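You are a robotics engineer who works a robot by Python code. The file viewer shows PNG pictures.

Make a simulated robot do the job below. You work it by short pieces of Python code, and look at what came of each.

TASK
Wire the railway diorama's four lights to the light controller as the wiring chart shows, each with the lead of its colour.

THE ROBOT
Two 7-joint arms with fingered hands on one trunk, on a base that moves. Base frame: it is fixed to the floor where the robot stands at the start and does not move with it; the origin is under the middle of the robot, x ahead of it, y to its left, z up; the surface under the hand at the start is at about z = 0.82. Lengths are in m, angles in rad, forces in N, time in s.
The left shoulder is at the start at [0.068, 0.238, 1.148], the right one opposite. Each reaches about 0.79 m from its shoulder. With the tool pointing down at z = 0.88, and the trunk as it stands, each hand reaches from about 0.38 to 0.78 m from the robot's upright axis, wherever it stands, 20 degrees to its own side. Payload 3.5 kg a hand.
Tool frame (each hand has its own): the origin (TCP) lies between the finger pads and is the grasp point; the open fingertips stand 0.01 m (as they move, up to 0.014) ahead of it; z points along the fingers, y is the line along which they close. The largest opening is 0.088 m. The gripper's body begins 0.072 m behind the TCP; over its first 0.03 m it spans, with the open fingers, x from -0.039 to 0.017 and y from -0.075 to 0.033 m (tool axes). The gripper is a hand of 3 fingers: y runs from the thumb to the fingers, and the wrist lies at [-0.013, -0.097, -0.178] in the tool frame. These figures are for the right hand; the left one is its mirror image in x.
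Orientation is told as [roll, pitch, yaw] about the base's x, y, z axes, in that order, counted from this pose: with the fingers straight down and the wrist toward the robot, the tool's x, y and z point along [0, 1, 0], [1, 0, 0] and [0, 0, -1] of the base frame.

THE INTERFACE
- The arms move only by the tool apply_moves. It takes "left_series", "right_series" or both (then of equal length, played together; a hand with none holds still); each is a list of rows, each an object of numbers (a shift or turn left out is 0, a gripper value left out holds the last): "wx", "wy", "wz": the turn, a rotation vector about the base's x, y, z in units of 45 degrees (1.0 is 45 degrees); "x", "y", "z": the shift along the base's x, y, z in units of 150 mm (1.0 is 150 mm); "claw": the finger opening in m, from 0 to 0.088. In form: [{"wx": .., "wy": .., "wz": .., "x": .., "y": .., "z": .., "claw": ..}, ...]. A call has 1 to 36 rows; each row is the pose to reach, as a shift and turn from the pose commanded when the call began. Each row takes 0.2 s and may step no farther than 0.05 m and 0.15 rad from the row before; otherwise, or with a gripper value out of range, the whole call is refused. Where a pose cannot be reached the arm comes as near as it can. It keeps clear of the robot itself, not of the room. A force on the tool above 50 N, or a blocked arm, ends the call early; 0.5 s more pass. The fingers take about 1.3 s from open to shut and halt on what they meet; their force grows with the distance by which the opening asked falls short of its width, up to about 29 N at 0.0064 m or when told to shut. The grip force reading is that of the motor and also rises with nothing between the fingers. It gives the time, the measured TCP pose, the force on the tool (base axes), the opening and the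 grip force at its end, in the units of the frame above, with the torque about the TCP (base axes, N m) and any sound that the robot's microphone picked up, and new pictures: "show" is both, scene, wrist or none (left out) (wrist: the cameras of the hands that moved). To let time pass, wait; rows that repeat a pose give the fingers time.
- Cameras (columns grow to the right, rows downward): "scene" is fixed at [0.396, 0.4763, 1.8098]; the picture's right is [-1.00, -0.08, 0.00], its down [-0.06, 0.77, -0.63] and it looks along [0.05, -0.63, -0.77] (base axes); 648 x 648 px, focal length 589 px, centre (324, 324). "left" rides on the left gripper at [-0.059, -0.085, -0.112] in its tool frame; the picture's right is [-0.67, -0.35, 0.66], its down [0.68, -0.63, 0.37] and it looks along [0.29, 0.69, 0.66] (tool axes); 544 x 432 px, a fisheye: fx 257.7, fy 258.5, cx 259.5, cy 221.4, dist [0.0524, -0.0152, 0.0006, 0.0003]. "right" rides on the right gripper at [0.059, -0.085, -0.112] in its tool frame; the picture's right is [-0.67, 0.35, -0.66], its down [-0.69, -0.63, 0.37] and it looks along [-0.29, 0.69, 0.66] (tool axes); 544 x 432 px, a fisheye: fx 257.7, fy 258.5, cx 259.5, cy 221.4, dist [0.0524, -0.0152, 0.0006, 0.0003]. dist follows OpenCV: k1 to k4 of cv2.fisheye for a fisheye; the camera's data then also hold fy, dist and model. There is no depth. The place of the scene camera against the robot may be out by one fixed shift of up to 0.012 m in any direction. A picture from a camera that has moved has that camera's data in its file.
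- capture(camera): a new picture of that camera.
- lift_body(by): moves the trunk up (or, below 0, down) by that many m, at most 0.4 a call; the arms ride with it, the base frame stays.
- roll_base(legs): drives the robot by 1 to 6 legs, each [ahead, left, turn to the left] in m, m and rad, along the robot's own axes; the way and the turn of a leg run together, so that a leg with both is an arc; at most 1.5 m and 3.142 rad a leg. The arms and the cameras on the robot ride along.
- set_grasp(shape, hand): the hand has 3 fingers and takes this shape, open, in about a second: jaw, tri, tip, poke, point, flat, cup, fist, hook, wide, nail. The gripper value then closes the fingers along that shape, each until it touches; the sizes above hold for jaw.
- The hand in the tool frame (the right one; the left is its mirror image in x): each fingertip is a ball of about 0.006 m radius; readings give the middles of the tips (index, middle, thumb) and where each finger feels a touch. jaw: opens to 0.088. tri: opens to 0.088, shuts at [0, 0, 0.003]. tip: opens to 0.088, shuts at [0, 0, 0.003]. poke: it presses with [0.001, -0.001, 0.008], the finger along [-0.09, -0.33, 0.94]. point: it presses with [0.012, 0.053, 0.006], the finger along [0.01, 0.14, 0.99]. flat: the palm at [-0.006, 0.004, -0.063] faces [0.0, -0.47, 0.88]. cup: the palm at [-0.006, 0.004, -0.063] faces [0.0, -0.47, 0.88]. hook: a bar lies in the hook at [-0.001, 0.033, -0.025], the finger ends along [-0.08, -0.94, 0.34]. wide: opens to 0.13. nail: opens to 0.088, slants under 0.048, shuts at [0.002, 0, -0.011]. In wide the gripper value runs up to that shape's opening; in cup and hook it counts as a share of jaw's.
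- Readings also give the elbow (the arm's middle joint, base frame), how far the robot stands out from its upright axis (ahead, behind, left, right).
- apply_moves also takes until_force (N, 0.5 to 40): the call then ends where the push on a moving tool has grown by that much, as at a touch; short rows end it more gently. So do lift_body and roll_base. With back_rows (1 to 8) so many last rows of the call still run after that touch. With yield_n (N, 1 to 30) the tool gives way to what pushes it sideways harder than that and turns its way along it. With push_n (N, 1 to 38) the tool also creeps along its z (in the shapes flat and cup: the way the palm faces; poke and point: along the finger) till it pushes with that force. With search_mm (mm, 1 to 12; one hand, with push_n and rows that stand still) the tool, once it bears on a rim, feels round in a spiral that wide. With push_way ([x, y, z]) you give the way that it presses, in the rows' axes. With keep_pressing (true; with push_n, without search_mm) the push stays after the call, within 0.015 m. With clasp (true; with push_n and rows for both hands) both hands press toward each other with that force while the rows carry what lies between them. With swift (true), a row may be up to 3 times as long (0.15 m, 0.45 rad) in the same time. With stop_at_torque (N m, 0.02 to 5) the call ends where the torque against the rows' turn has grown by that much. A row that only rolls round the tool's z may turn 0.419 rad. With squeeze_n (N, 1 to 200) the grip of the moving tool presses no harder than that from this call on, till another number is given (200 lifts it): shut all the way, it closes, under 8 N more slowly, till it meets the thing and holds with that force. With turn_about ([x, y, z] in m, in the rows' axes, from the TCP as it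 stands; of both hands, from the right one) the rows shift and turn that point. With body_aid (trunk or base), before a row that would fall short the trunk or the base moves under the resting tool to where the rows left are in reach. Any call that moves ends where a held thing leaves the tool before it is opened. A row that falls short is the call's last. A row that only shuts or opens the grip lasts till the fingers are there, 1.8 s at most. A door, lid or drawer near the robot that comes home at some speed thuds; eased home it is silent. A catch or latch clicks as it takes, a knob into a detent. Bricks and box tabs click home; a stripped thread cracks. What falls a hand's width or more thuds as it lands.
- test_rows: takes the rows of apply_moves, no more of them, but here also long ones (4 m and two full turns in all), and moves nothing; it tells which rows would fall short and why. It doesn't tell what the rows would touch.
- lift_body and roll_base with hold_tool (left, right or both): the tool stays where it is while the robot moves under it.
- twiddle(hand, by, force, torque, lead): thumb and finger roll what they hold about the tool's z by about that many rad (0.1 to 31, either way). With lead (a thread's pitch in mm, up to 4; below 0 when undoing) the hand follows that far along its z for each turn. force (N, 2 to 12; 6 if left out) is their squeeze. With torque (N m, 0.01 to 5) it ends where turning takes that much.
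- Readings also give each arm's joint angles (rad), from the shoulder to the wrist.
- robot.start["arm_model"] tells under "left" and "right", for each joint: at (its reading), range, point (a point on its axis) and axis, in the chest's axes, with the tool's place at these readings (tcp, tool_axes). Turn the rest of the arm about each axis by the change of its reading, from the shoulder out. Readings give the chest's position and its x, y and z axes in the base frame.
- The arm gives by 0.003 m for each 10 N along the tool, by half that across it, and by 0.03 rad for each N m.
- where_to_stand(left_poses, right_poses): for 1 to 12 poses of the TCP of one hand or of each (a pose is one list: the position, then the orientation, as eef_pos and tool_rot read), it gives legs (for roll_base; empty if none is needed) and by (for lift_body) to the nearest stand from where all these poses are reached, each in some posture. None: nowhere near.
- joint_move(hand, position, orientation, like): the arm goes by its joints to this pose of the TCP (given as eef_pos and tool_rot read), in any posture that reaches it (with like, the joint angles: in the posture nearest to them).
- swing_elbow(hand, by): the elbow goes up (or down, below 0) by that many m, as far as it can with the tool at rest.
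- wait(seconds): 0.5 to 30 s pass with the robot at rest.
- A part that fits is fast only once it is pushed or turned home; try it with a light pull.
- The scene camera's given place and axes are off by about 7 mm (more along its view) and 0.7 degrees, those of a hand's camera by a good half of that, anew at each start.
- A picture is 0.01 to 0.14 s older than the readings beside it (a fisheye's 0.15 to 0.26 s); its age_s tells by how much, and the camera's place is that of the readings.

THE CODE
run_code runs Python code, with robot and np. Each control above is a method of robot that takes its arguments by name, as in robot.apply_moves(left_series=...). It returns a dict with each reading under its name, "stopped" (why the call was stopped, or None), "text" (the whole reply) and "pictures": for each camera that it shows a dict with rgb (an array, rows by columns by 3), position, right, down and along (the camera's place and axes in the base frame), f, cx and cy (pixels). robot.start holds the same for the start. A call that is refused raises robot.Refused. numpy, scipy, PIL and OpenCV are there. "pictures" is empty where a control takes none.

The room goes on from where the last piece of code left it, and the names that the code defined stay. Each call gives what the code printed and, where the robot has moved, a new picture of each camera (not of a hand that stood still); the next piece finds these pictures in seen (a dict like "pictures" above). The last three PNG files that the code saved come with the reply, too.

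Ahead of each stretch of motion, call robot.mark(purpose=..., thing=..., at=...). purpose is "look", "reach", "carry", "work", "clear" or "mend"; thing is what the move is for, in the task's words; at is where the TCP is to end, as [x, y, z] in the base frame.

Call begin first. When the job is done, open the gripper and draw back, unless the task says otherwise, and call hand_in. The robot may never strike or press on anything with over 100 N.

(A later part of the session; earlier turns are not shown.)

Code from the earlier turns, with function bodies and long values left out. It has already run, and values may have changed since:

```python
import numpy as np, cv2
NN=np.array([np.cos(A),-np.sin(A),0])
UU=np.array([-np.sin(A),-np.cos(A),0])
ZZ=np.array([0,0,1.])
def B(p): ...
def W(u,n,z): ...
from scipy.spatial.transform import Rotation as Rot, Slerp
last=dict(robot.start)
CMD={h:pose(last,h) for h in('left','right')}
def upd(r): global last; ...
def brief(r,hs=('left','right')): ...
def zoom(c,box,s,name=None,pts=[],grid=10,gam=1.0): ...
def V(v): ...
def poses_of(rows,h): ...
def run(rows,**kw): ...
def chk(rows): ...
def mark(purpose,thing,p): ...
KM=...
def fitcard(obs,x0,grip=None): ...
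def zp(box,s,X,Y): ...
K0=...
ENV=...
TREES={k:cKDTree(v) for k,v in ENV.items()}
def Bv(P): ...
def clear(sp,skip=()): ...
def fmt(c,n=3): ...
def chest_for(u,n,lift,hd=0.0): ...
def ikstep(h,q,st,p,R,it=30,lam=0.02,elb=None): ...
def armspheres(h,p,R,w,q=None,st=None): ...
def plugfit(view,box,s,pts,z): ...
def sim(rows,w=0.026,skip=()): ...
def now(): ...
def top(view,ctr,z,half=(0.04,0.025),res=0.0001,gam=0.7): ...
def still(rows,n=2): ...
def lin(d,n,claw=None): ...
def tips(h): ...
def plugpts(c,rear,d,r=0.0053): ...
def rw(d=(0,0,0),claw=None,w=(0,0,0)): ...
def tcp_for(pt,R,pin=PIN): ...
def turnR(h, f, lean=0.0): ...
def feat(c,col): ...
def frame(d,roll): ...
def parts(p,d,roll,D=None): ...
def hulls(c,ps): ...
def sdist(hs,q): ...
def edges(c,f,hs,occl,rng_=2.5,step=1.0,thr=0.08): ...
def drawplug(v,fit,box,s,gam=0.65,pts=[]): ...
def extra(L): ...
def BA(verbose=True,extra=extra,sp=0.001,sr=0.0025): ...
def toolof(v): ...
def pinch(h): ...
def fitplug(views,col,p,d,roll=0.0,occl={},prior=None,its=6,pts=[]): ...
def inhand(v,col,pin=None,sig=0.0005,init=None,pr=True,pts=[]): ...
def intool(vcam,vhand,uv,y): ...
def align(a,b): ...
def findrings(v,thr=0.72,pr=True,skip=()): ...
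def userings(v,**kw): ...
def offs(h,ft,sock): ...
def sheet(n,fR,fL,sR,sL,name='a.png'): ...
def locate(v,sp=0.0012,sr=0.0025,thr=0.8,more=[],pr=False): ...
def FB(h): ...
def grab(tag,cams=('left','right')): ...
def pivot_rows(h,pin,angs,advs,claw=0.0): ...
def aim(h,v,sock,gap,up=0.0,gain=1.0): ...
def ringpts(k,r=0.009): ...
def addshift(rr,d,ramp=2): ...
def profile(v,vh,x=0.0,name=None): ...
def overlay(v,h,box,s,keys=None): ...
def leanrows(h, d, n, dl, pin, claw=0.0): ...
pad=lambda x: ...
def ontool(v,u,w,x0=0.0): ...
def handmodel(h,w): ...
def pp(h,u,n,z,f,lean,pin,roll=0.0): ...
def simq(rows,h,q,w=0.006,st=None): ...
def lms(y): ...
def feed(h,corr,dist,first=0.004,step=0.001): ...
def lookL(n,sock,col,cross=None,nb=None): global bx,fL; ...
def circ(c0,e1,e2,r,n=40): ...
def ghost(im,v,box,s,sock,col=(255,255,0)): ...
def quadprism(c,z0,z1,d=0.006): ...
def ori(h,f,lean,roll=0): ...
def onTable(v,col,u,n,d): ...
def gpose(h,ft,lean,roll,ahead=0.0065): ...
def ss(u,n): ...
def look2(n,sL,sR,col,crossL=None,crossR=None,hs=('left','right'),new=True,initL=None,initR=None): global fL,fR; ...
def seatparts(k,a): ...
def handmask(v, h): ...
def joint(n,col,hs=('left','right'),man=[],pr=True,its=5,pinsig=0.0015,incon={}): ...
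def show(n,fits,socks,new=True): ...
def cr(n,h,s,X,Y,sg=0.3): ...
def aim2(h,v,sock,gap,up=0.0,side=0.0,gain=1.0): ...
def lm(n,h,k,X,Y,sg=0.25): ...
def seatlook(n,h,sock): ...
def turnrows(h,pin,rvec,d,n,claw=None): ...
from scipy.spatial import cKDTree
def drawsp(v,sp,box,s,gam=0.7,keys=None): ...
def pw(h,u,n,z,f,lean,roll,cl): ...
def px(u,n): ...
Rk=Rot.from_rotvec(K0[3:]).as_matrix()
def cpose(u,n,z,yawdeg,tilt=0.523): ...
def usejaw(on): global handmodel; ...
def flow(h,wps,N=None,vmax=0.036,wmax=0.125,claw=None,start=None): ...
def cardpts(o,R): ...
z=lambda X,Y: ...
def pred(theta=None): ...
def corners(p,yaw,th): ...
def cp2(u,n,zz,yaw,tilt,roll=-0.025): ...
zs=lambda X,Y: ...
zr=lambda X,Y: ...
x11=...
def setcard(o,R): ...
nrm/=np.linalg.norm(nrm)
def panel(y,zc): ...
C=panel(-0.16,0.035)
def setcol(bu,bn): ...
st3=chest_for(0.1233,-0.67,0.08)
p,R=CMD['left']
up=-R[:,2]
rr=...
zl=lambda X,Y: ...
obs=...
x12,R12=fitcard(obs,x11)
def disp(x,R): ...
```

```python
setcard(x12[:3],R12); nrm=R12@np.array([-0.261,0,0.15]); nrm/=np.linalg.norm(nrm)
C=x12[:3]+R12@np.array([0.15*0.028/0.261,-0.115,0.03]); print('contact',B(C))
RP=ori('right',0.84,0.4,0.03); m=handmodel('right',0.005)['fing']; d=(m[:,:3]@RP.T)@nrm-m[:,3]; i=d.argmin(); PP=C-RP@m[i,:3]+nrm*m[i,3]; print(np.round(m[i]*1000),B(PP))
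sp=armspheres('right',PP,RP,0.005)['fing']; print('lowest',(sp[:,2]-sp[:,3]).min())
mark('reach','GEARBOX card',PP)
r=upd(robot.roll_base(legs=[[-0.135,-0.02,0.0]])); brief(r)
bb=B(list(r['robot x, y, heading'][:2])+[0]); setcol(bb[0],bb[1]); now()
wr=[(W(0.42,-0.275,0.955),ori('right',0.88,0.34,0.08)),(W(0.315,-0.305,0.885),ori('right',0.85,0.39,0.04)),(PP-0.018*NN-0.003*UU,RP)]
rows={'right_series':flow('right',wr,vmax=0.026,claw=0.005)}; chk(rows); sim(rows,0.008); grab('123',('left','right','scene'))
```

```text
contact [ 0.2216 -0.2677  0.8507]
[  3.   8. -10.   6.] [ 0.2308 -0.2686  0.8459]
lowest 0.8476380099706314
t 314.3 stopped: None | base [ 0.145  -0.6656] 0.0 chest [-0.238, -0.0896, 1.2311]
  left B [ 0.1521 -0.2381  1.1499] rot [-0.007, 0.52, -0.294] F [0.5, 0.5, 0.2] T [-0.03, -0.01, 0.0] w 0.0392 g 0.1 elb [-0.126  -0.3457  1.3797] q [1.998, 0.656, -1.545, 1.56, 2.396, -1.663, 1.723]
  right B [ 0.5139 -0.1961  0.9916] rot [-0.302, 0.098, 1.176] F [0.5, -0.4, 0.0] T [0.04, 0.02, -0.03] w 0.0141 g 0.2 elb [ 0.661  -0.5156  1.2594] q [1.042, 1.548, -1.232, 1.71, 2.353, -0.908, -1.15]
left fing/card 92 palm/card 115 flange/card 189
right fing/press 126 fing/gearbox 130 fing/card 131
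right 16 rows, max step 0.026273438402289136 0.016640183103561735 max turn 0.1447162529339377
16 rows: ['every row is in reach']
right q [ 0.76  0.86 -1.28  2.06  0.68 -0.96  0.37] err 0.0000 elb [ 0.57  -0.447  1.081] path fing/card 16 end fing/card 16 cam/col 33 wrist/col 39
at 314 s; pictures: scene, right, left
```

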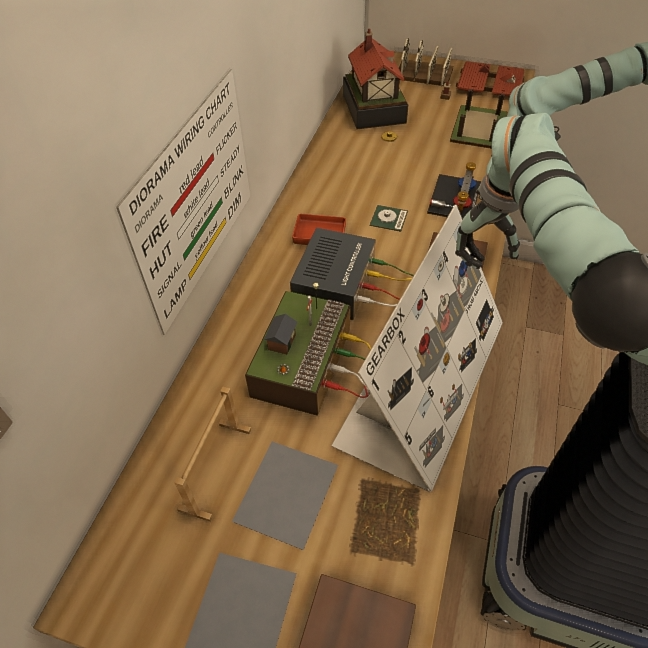

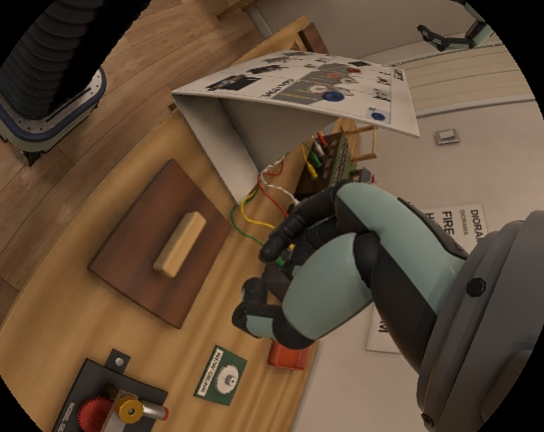

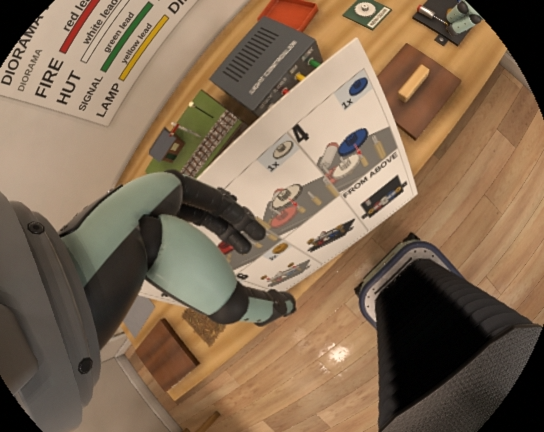

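```python
r=run(rows); tips('right'); now(); grab('124',('left','right','scene'))
zoom(V('S124'),(280,170,580,500),4,'c.png',grid=20,gam=0.8);
zoom(V('L124'),(200,0,544,320),4,'a.png',grid=0,gam=0.8,pts=[C]);
```

```text
t 318.1 stopped: None | base [ 0.145  -0.6653] 0.0 chest [-0.2346, -0.0885, 1.2315]
  right B [ 0.226  -0.2861  0.8455] rot [-0.401, 0.031, 1.086] F [0.4, 0.2, -0.8] T [0.03, -0.02, -0.02] w 0.0046 g 0.1 elb [ 0.5695 -0.4511  1.0754] q [0.723, 0.85, -1.243, 2.08, 0.686, -0.988, 0.351]
  >> right joints allow a turn about the tool's z of: [1.92, -5.236]
   right tips [[0.0037, 0.0086, -0.0105], [-0.0069, -0.0034, -0.0403], [0.0021, -0.0094, -0.0111]] touch None
left fing/card 90 palm/card 114 flange/card 188
right fing/card 16 cam/col 33 wrist/col 39
at 318 s; pictures: scene, right, c.png, a.png
```

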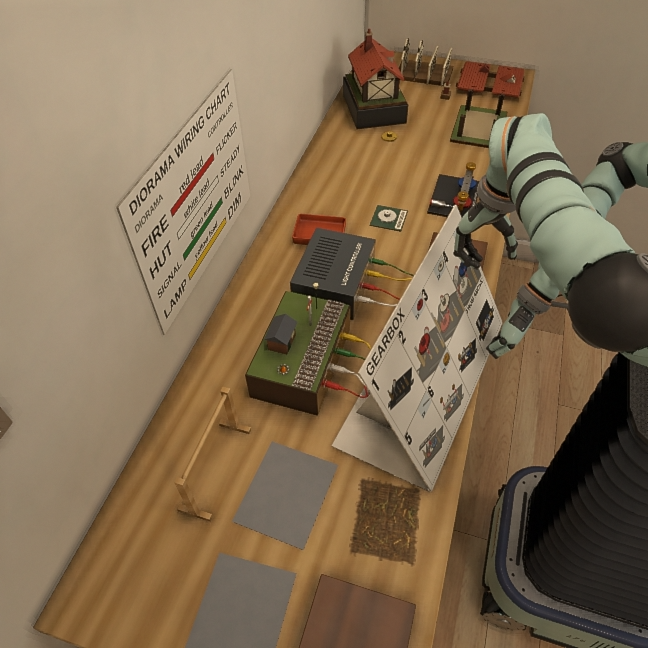

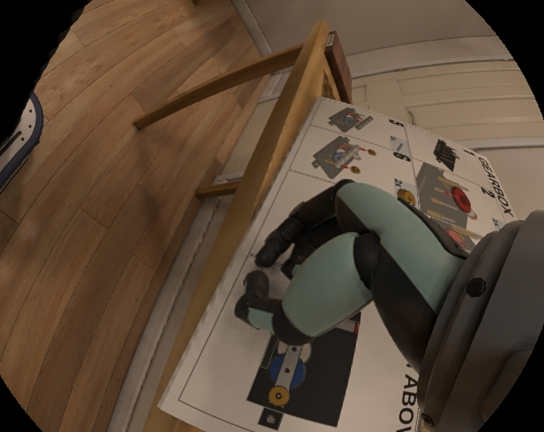

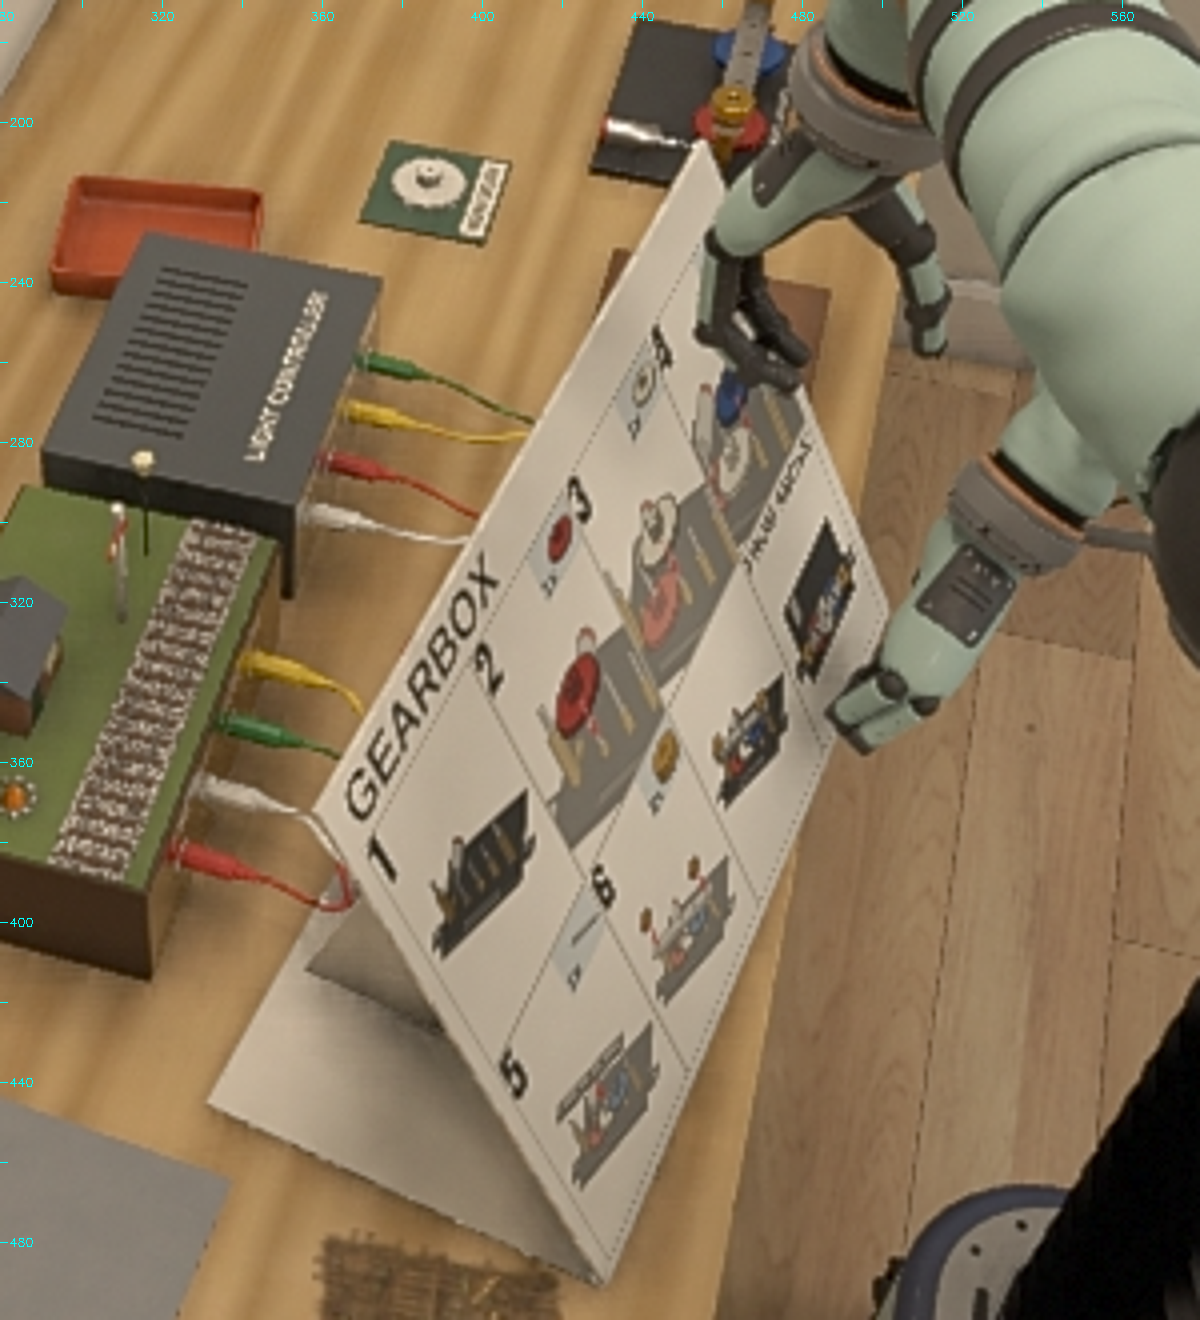

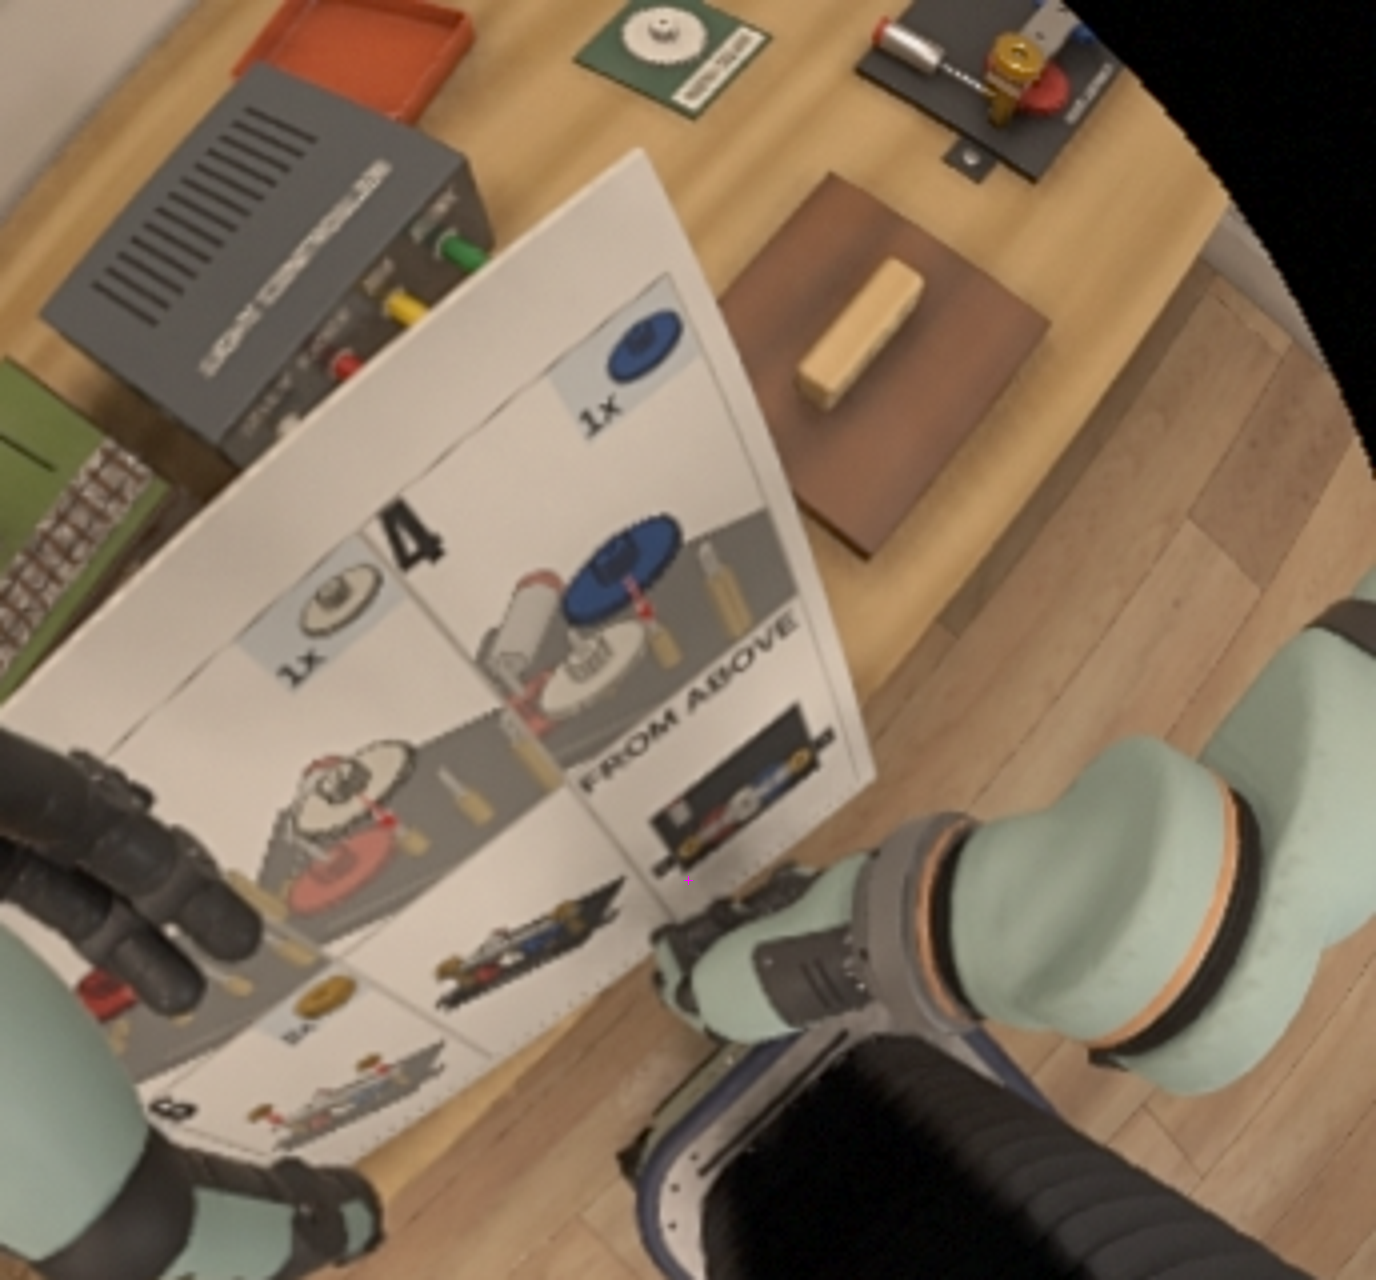

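```python
d=0.069*NN+0.012*UU
mark('work','GEARBOX card',CMD['right'][0]+d)
rows={'right_series':lin(d,15)}; assert chk(rows)
r=run(rows,until_force=10); tips('right'); print(FB('right')); grab('125',('left','right','scene'))
zoom(V('S125'),(280,170,560,500),4,'c.png',grid=20,gam=0.8);
zoom(V('L125'),(0,0,544,432),2.7,'a.png',grid=0,gam=0.8);
```

```text
15 rows: ['every row is in reach']
t 321.5 stopped: None | base [ 0.145  -0.6653] 0.0 chest [-0.235, -0.0882, 1.2315]
  right B [ 0.2383 -0.2176  0.846 ] rot [-0.398, 0.03, 1.09] F [-1.5, 0.4, 1.9] T [0.0, -0.06, 0.08] w 0.0053 g 0.1 elb [ 0.5578 -0.4202  1.1002] q [0.866, 0.846, -1.267, 1.857, 0.855, -0.801, 0.161]
  >> right joints allow a turn about the tool's z of: [1.92, -4.887]
   right tips [[0.0037, 0.0086, -0.0105], [-0.0069, -0.0034, -0.0403], [0.0021, -0.0094, -0.0111]] touch [[-0.0026, 0.0247, -0.0142], None, None]
[-0.  -1.6  1.9]
at 322 s; pictures: scene, right, c.png, a.png
```

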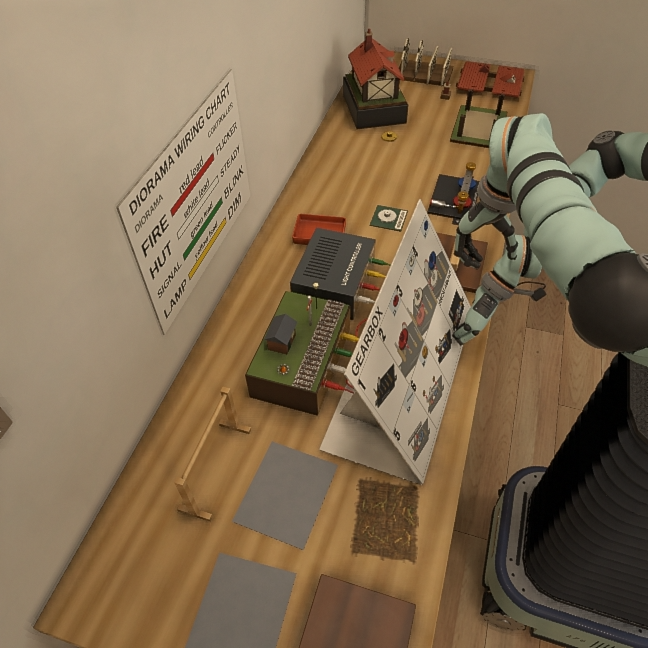

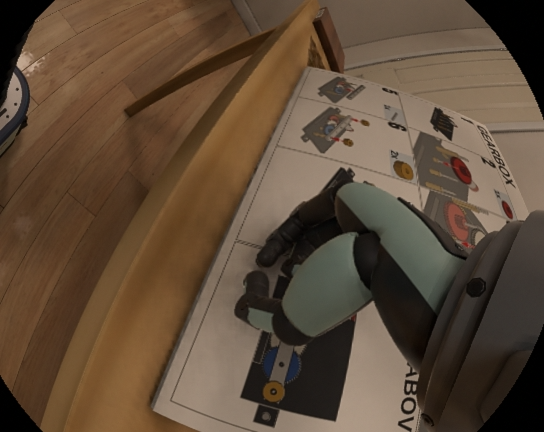

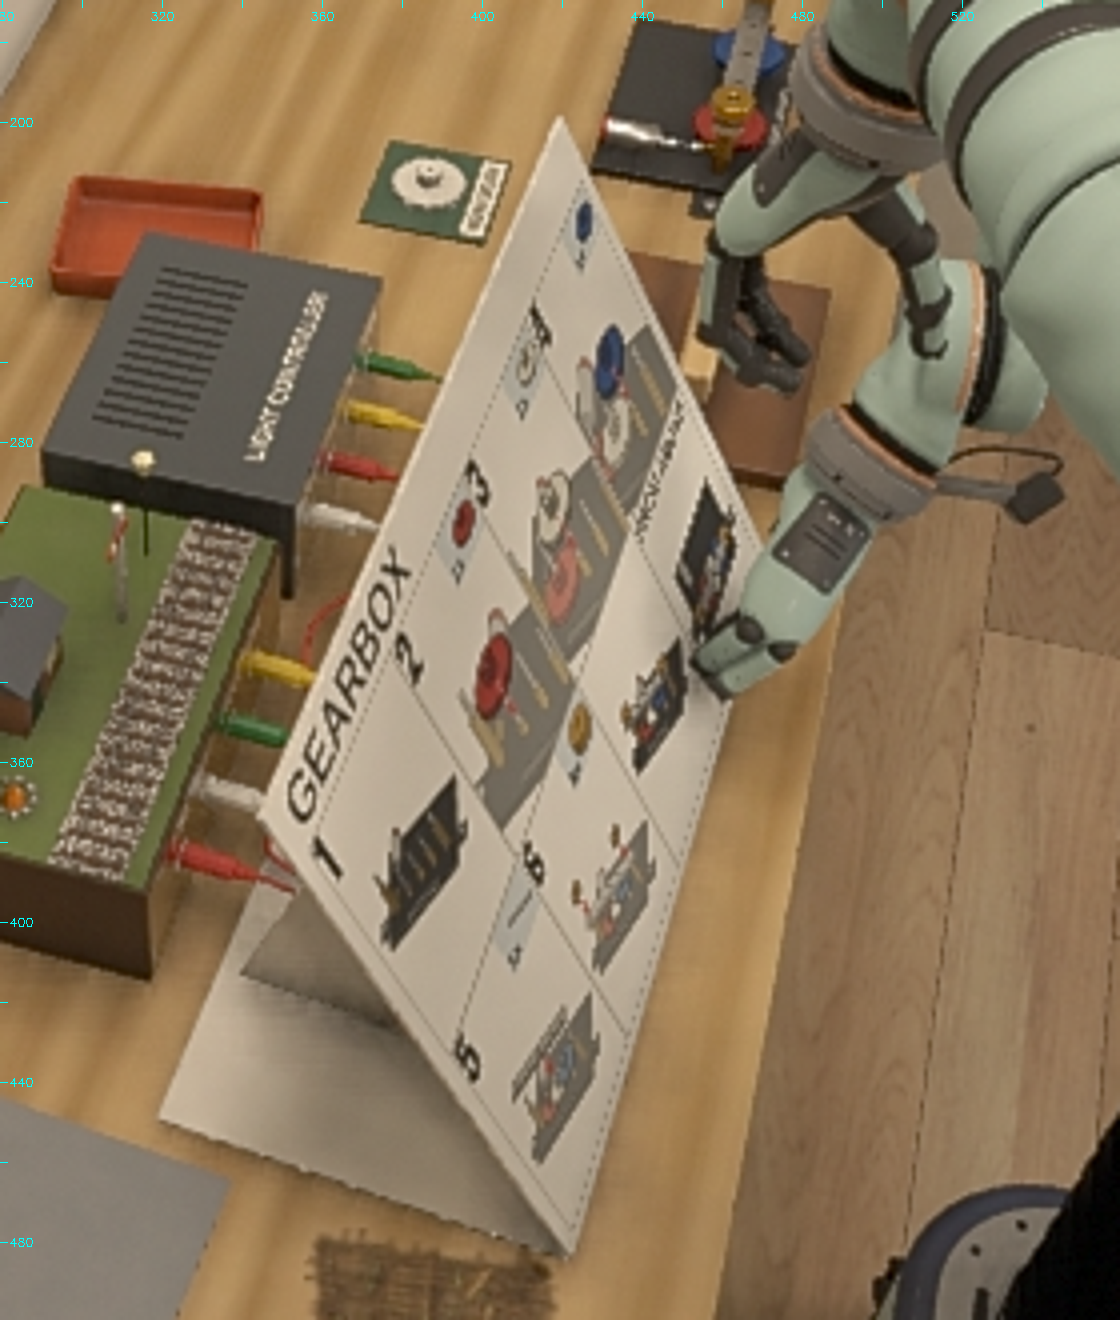

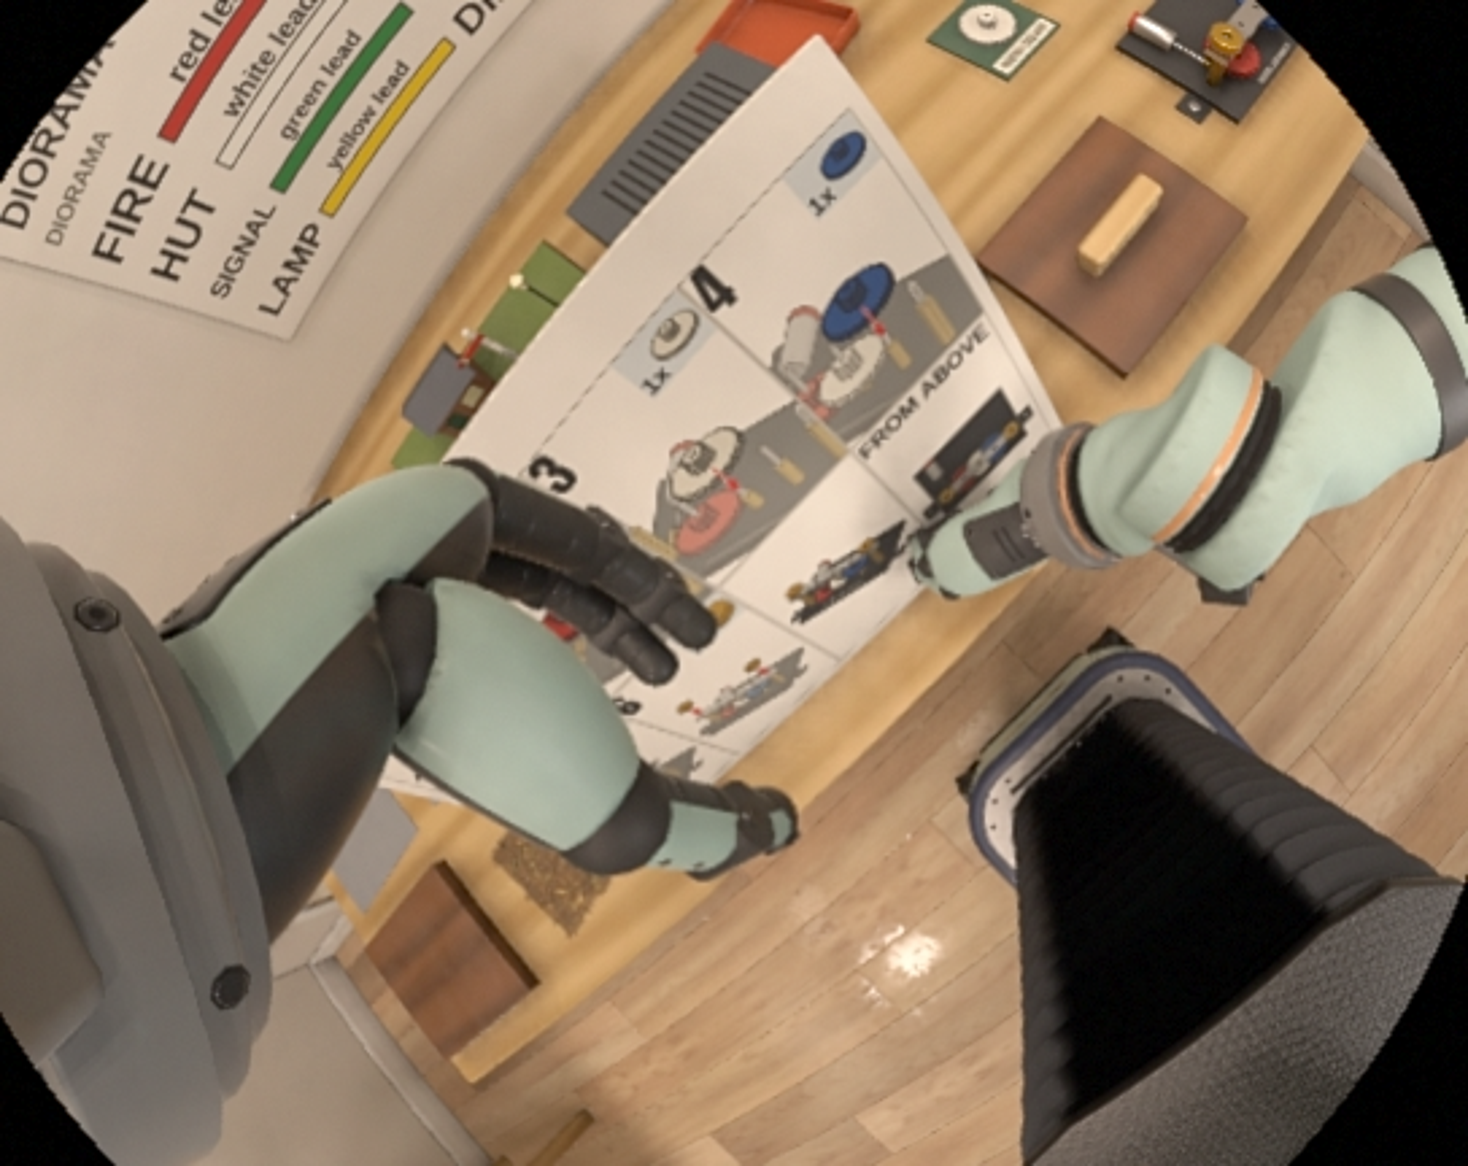

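```python
print(KM)
obs=[('S125','BL',*zs(159,1116)),('S125','FL',*zs(571,1258)),('S125','TL',*zs(261,813)),('S125','TR',*zs(561,115)),('L125','TR',*zl(819,34))]
x13,R13=fitcard(obs,x12); disp(x13,R13)
zoom(V('S125'),(280,170,560,500),4,'a.png')
zoom(V('L125'),(0,0,544,432),2.7,'b.png')
zoom(V('R125'),(0,0,544,432),2.7,'c.png')
```

```text
{'FL': [0, 0.21, 0.002], 'FR': [0, -0.21, 0.002], 'BL': [0.19, 0.21, 0.003], 'BR': [0.19, -0.21, 0.003], 'TL': [0.15, 0.21, 0.263], 'TR': [0.15, -0.21, 0.263]}
res [-0.   0.3 -0.1  0.6 -0.   0.2 -0.1  0.3  0.3 -0.8] rpy [ 0.0077 -0.0181 -0.0499]
FL [-0.0946 -0.2125  0.8265]
FR [ 0.3249 -0.2334  0.8233]
BL [-0.0851 -0.0228  0.831 ]
BR [ 0.3344 -0.0437  0.8277]
TL [-0.0853 -0.0676  1.0902]
TR [ 0.3341 -0.0885  1.0869]
  plate centre  [-19.5 -22.    1.8] 29.4 mm
  COM           [-19.  -23.5   1.7] 30.3 mm
  front mid     [-17.3 -22.1   0. ] 28.0 mm
  panel centre  [-18.5 -24.4   1.4] 30.7 mm
  top mid       [-19.8 -26.7   2.7] 33.4 mm
  corners {'FL': 32, 'FR': 24, 'BL': 35, 'BR': 27, 'TL': 38, 'TR': 29} turn 1.7 deg
at 322 s; pictures: a.png, b.png, c.png
```

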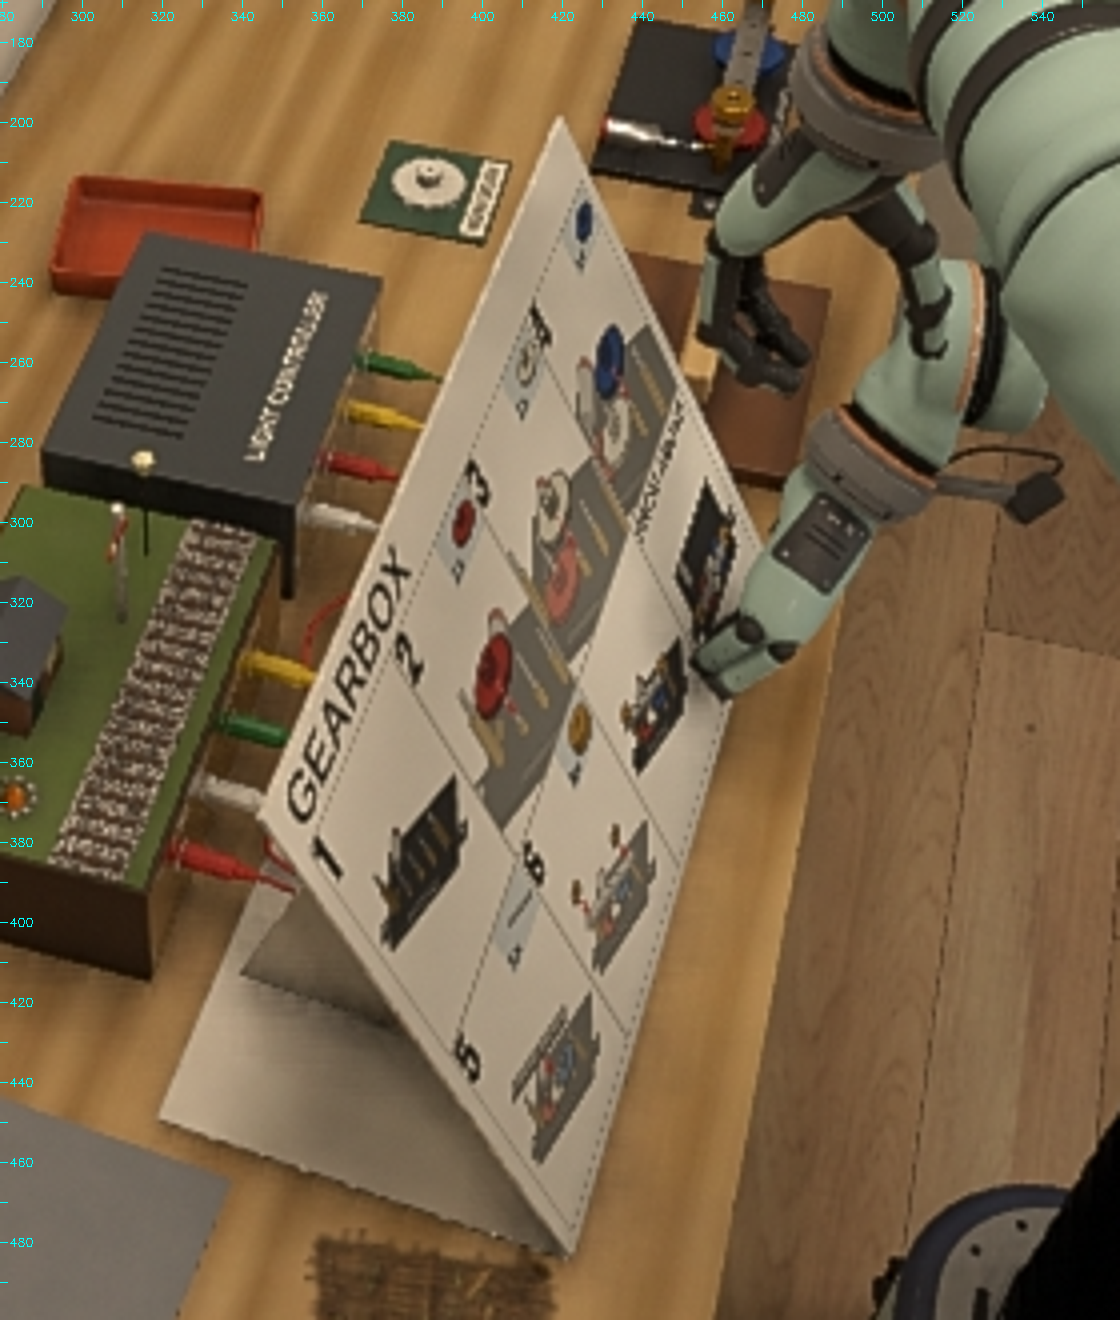

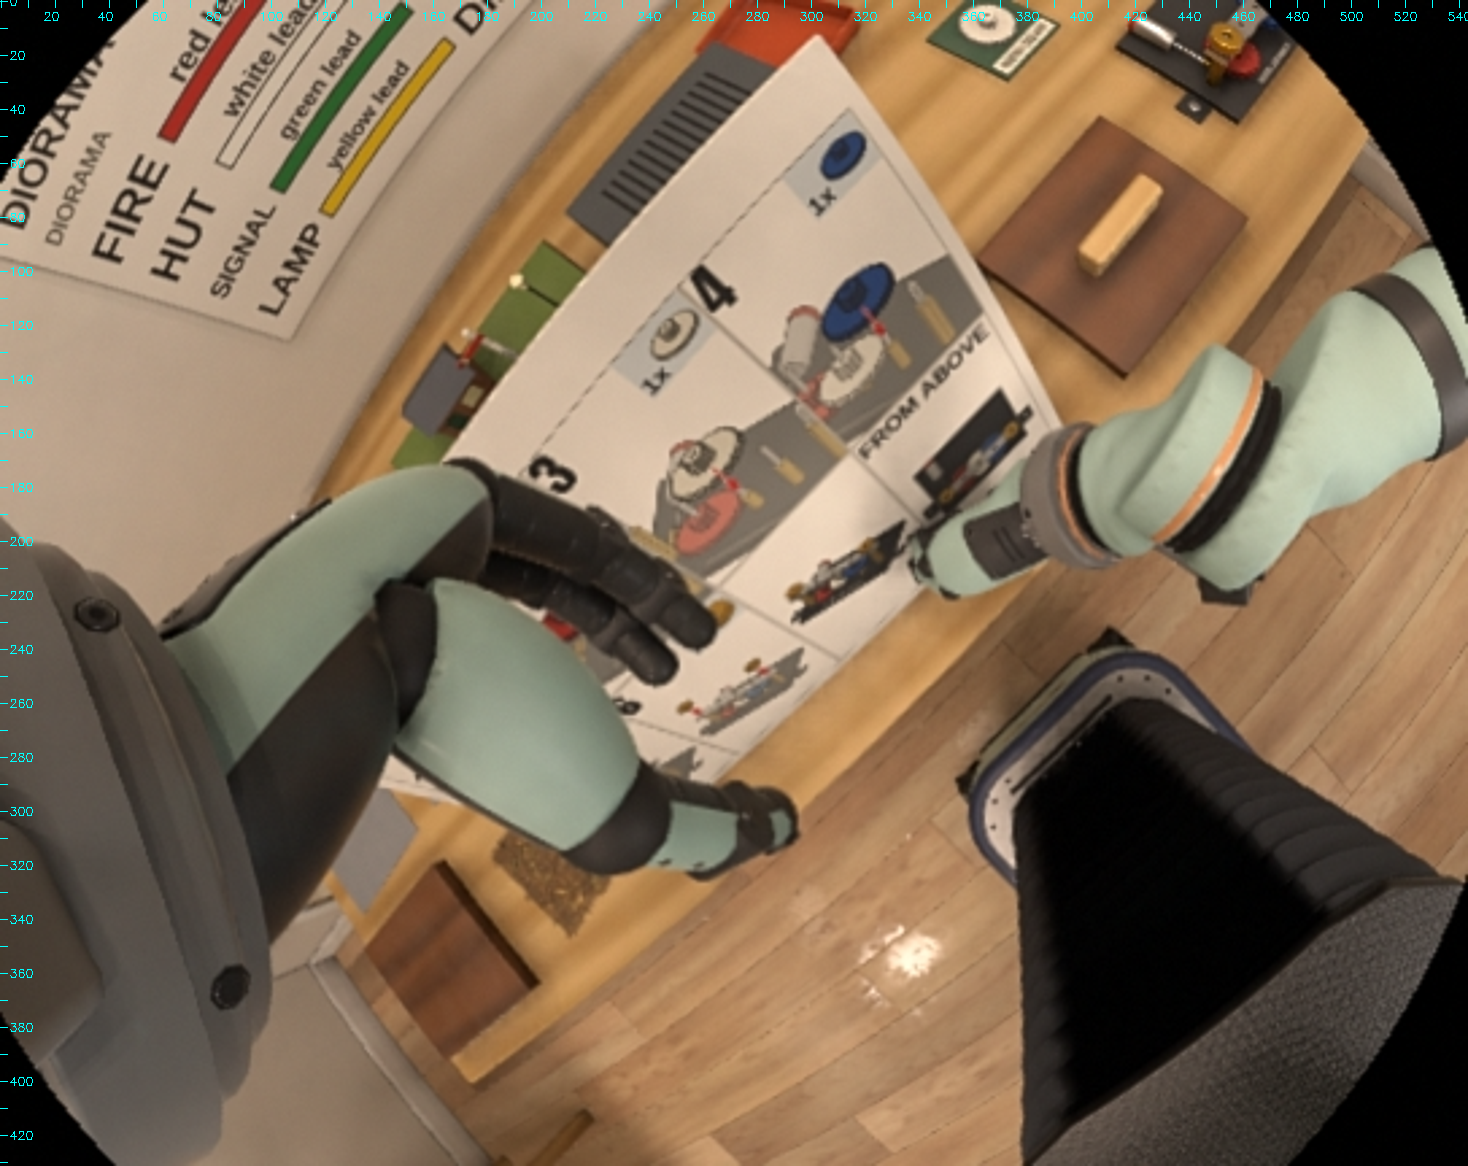

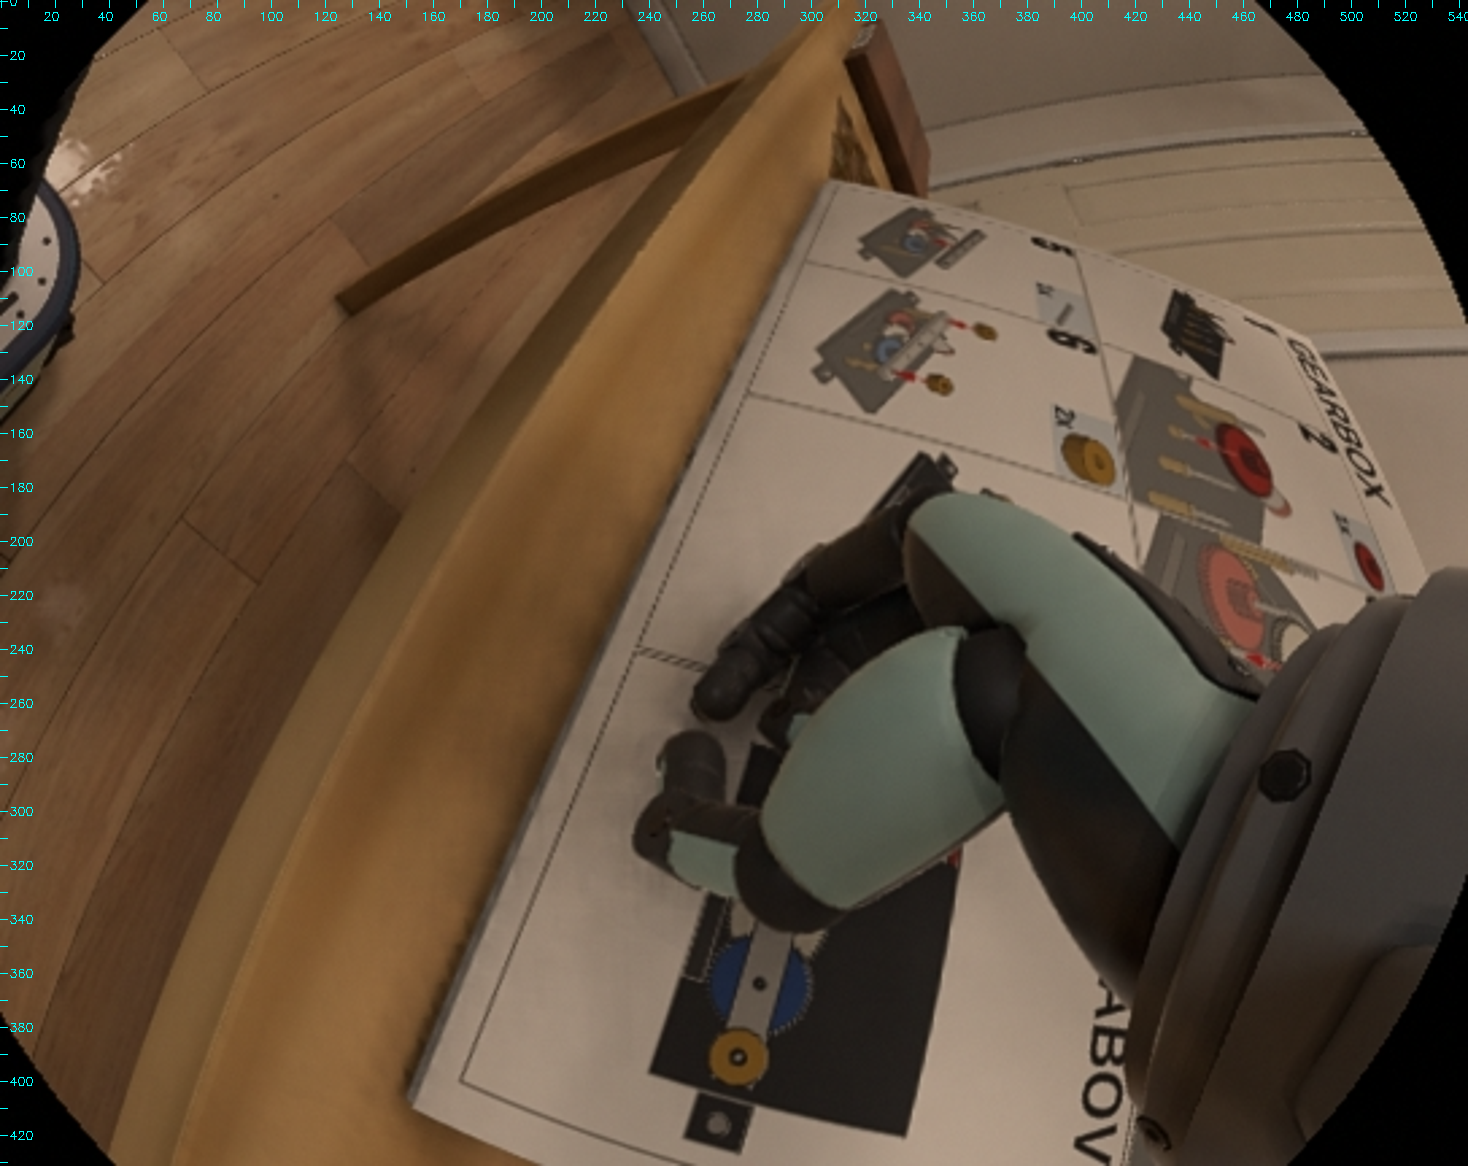

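```python
setcard(x13[:3],R13)
Rr=CMD['right'][1]
wps=[(W(0.262,-0.255,0.866),Rr),(W(0.33,-0.295,0.925),ori('right',0.86,0.4,0.03)),(W(0.43,-0.285,1.0),ori('right',0.95,0.35,0.03))]
rows={'right_series':flow('right',wps,vmax=0.03,claw=0.05)}
chk(rows); sim(rows,0.05)
for p,R in poses_of(rows,'right'): print(np.round(B(p),3))
print([round(r['claw'],3) for r in rows['right_series']])
```

```text
right 12 rows, max step 0.02835374126594828 0.03541875682117775 max turn 0.17548632650173882
12 rows: ['every row is in reach']
right q [ 1.06  1.72 -1.34  2.19  2.11 -0.6  -1.03] err 0.0000 elb [ 0.67  -0.554  1.293] path fing/card 8 end fing/card 145 upper/col 149 fing/press 166
[ 0.243 -0.227  0.85 ]
[ 0.253 -0.244  0.859]
[ 0.268 -0.261  0.871]
[ 0.285 -0.276  0.886]
[ 0.305 -0.288  0.903]
[ 0.324 -0.294  0.92 ]
[ 0.343 -0.295  0.936]
[ 0.363 -0.295  0.952]
[ 0.384 -0.293  0.968]
[ 0.407 -0.29   0.984]
[ 0.422 -0.287  0.995]
[ 0.43  -0.285  1.   ]
[0.013, 0.02, 0.028, 0.035, 0.043, 0.05, 0.05, 0.05, 0.05, 0.05, 0.05, 0.05]
at 322 s; pictures: scene
```

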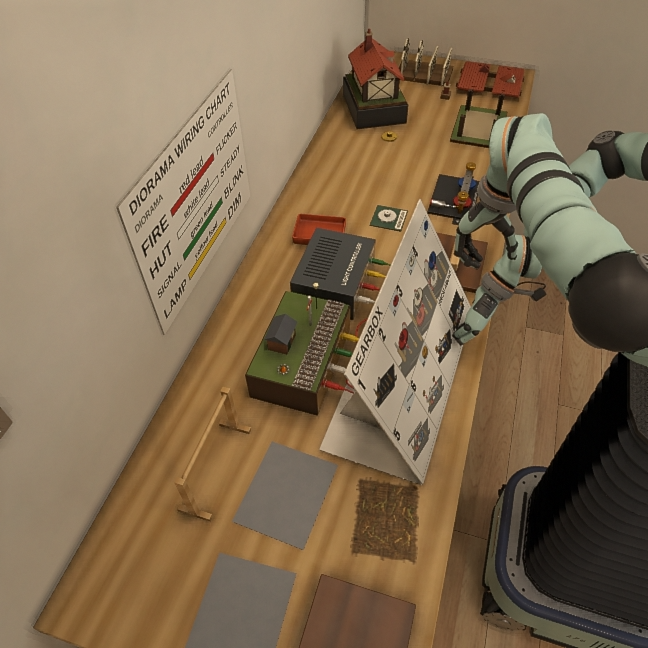

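```python
rs=rows['right_series']; w0=last['right_width']
for i,r in enumerate(rs):
    if i<2: r.pop('claw',None)
    else: r['claw']=float(min(0.06,w0+(0.06-w0)*(i-1)/7))
mark('clear','GEARBOX card, back in its place',wps[-1][0])
r=run(rows)
grab('126',('left','right','scene'))
zoom(V('S126'),(280,170,560,500),4,'a.png')
zoom(V('L126'),(0,0,544,432),2.7,'b.png')
zoom(V('R126'),(0,0,544,432),2.7,'c.png')
```

```text
t 325.1 stopped: None | base [ 0.145  -0.6653] 0.0 chest [-0.2354, -0.0902, 1.2313]
  right B [ 0.4299 -0.2847  0.998 ] rot [-0.355, 0.028, 1.259] F [0.6, 0.6, 0.1] T [-0.02, -0.02, 0.02] w 0.0599 g 0.1 elb [ 0.6704 -0.5568  1.2904] q [1.012, 1.723, -1.281, 2.206, 2.08, -0.595, -1.004]
  >> right joints allow a turn about the tool's z of: [0.175, -3.84]
at 325 s; pictures: scene, right, a.png, b.png, c.png
```

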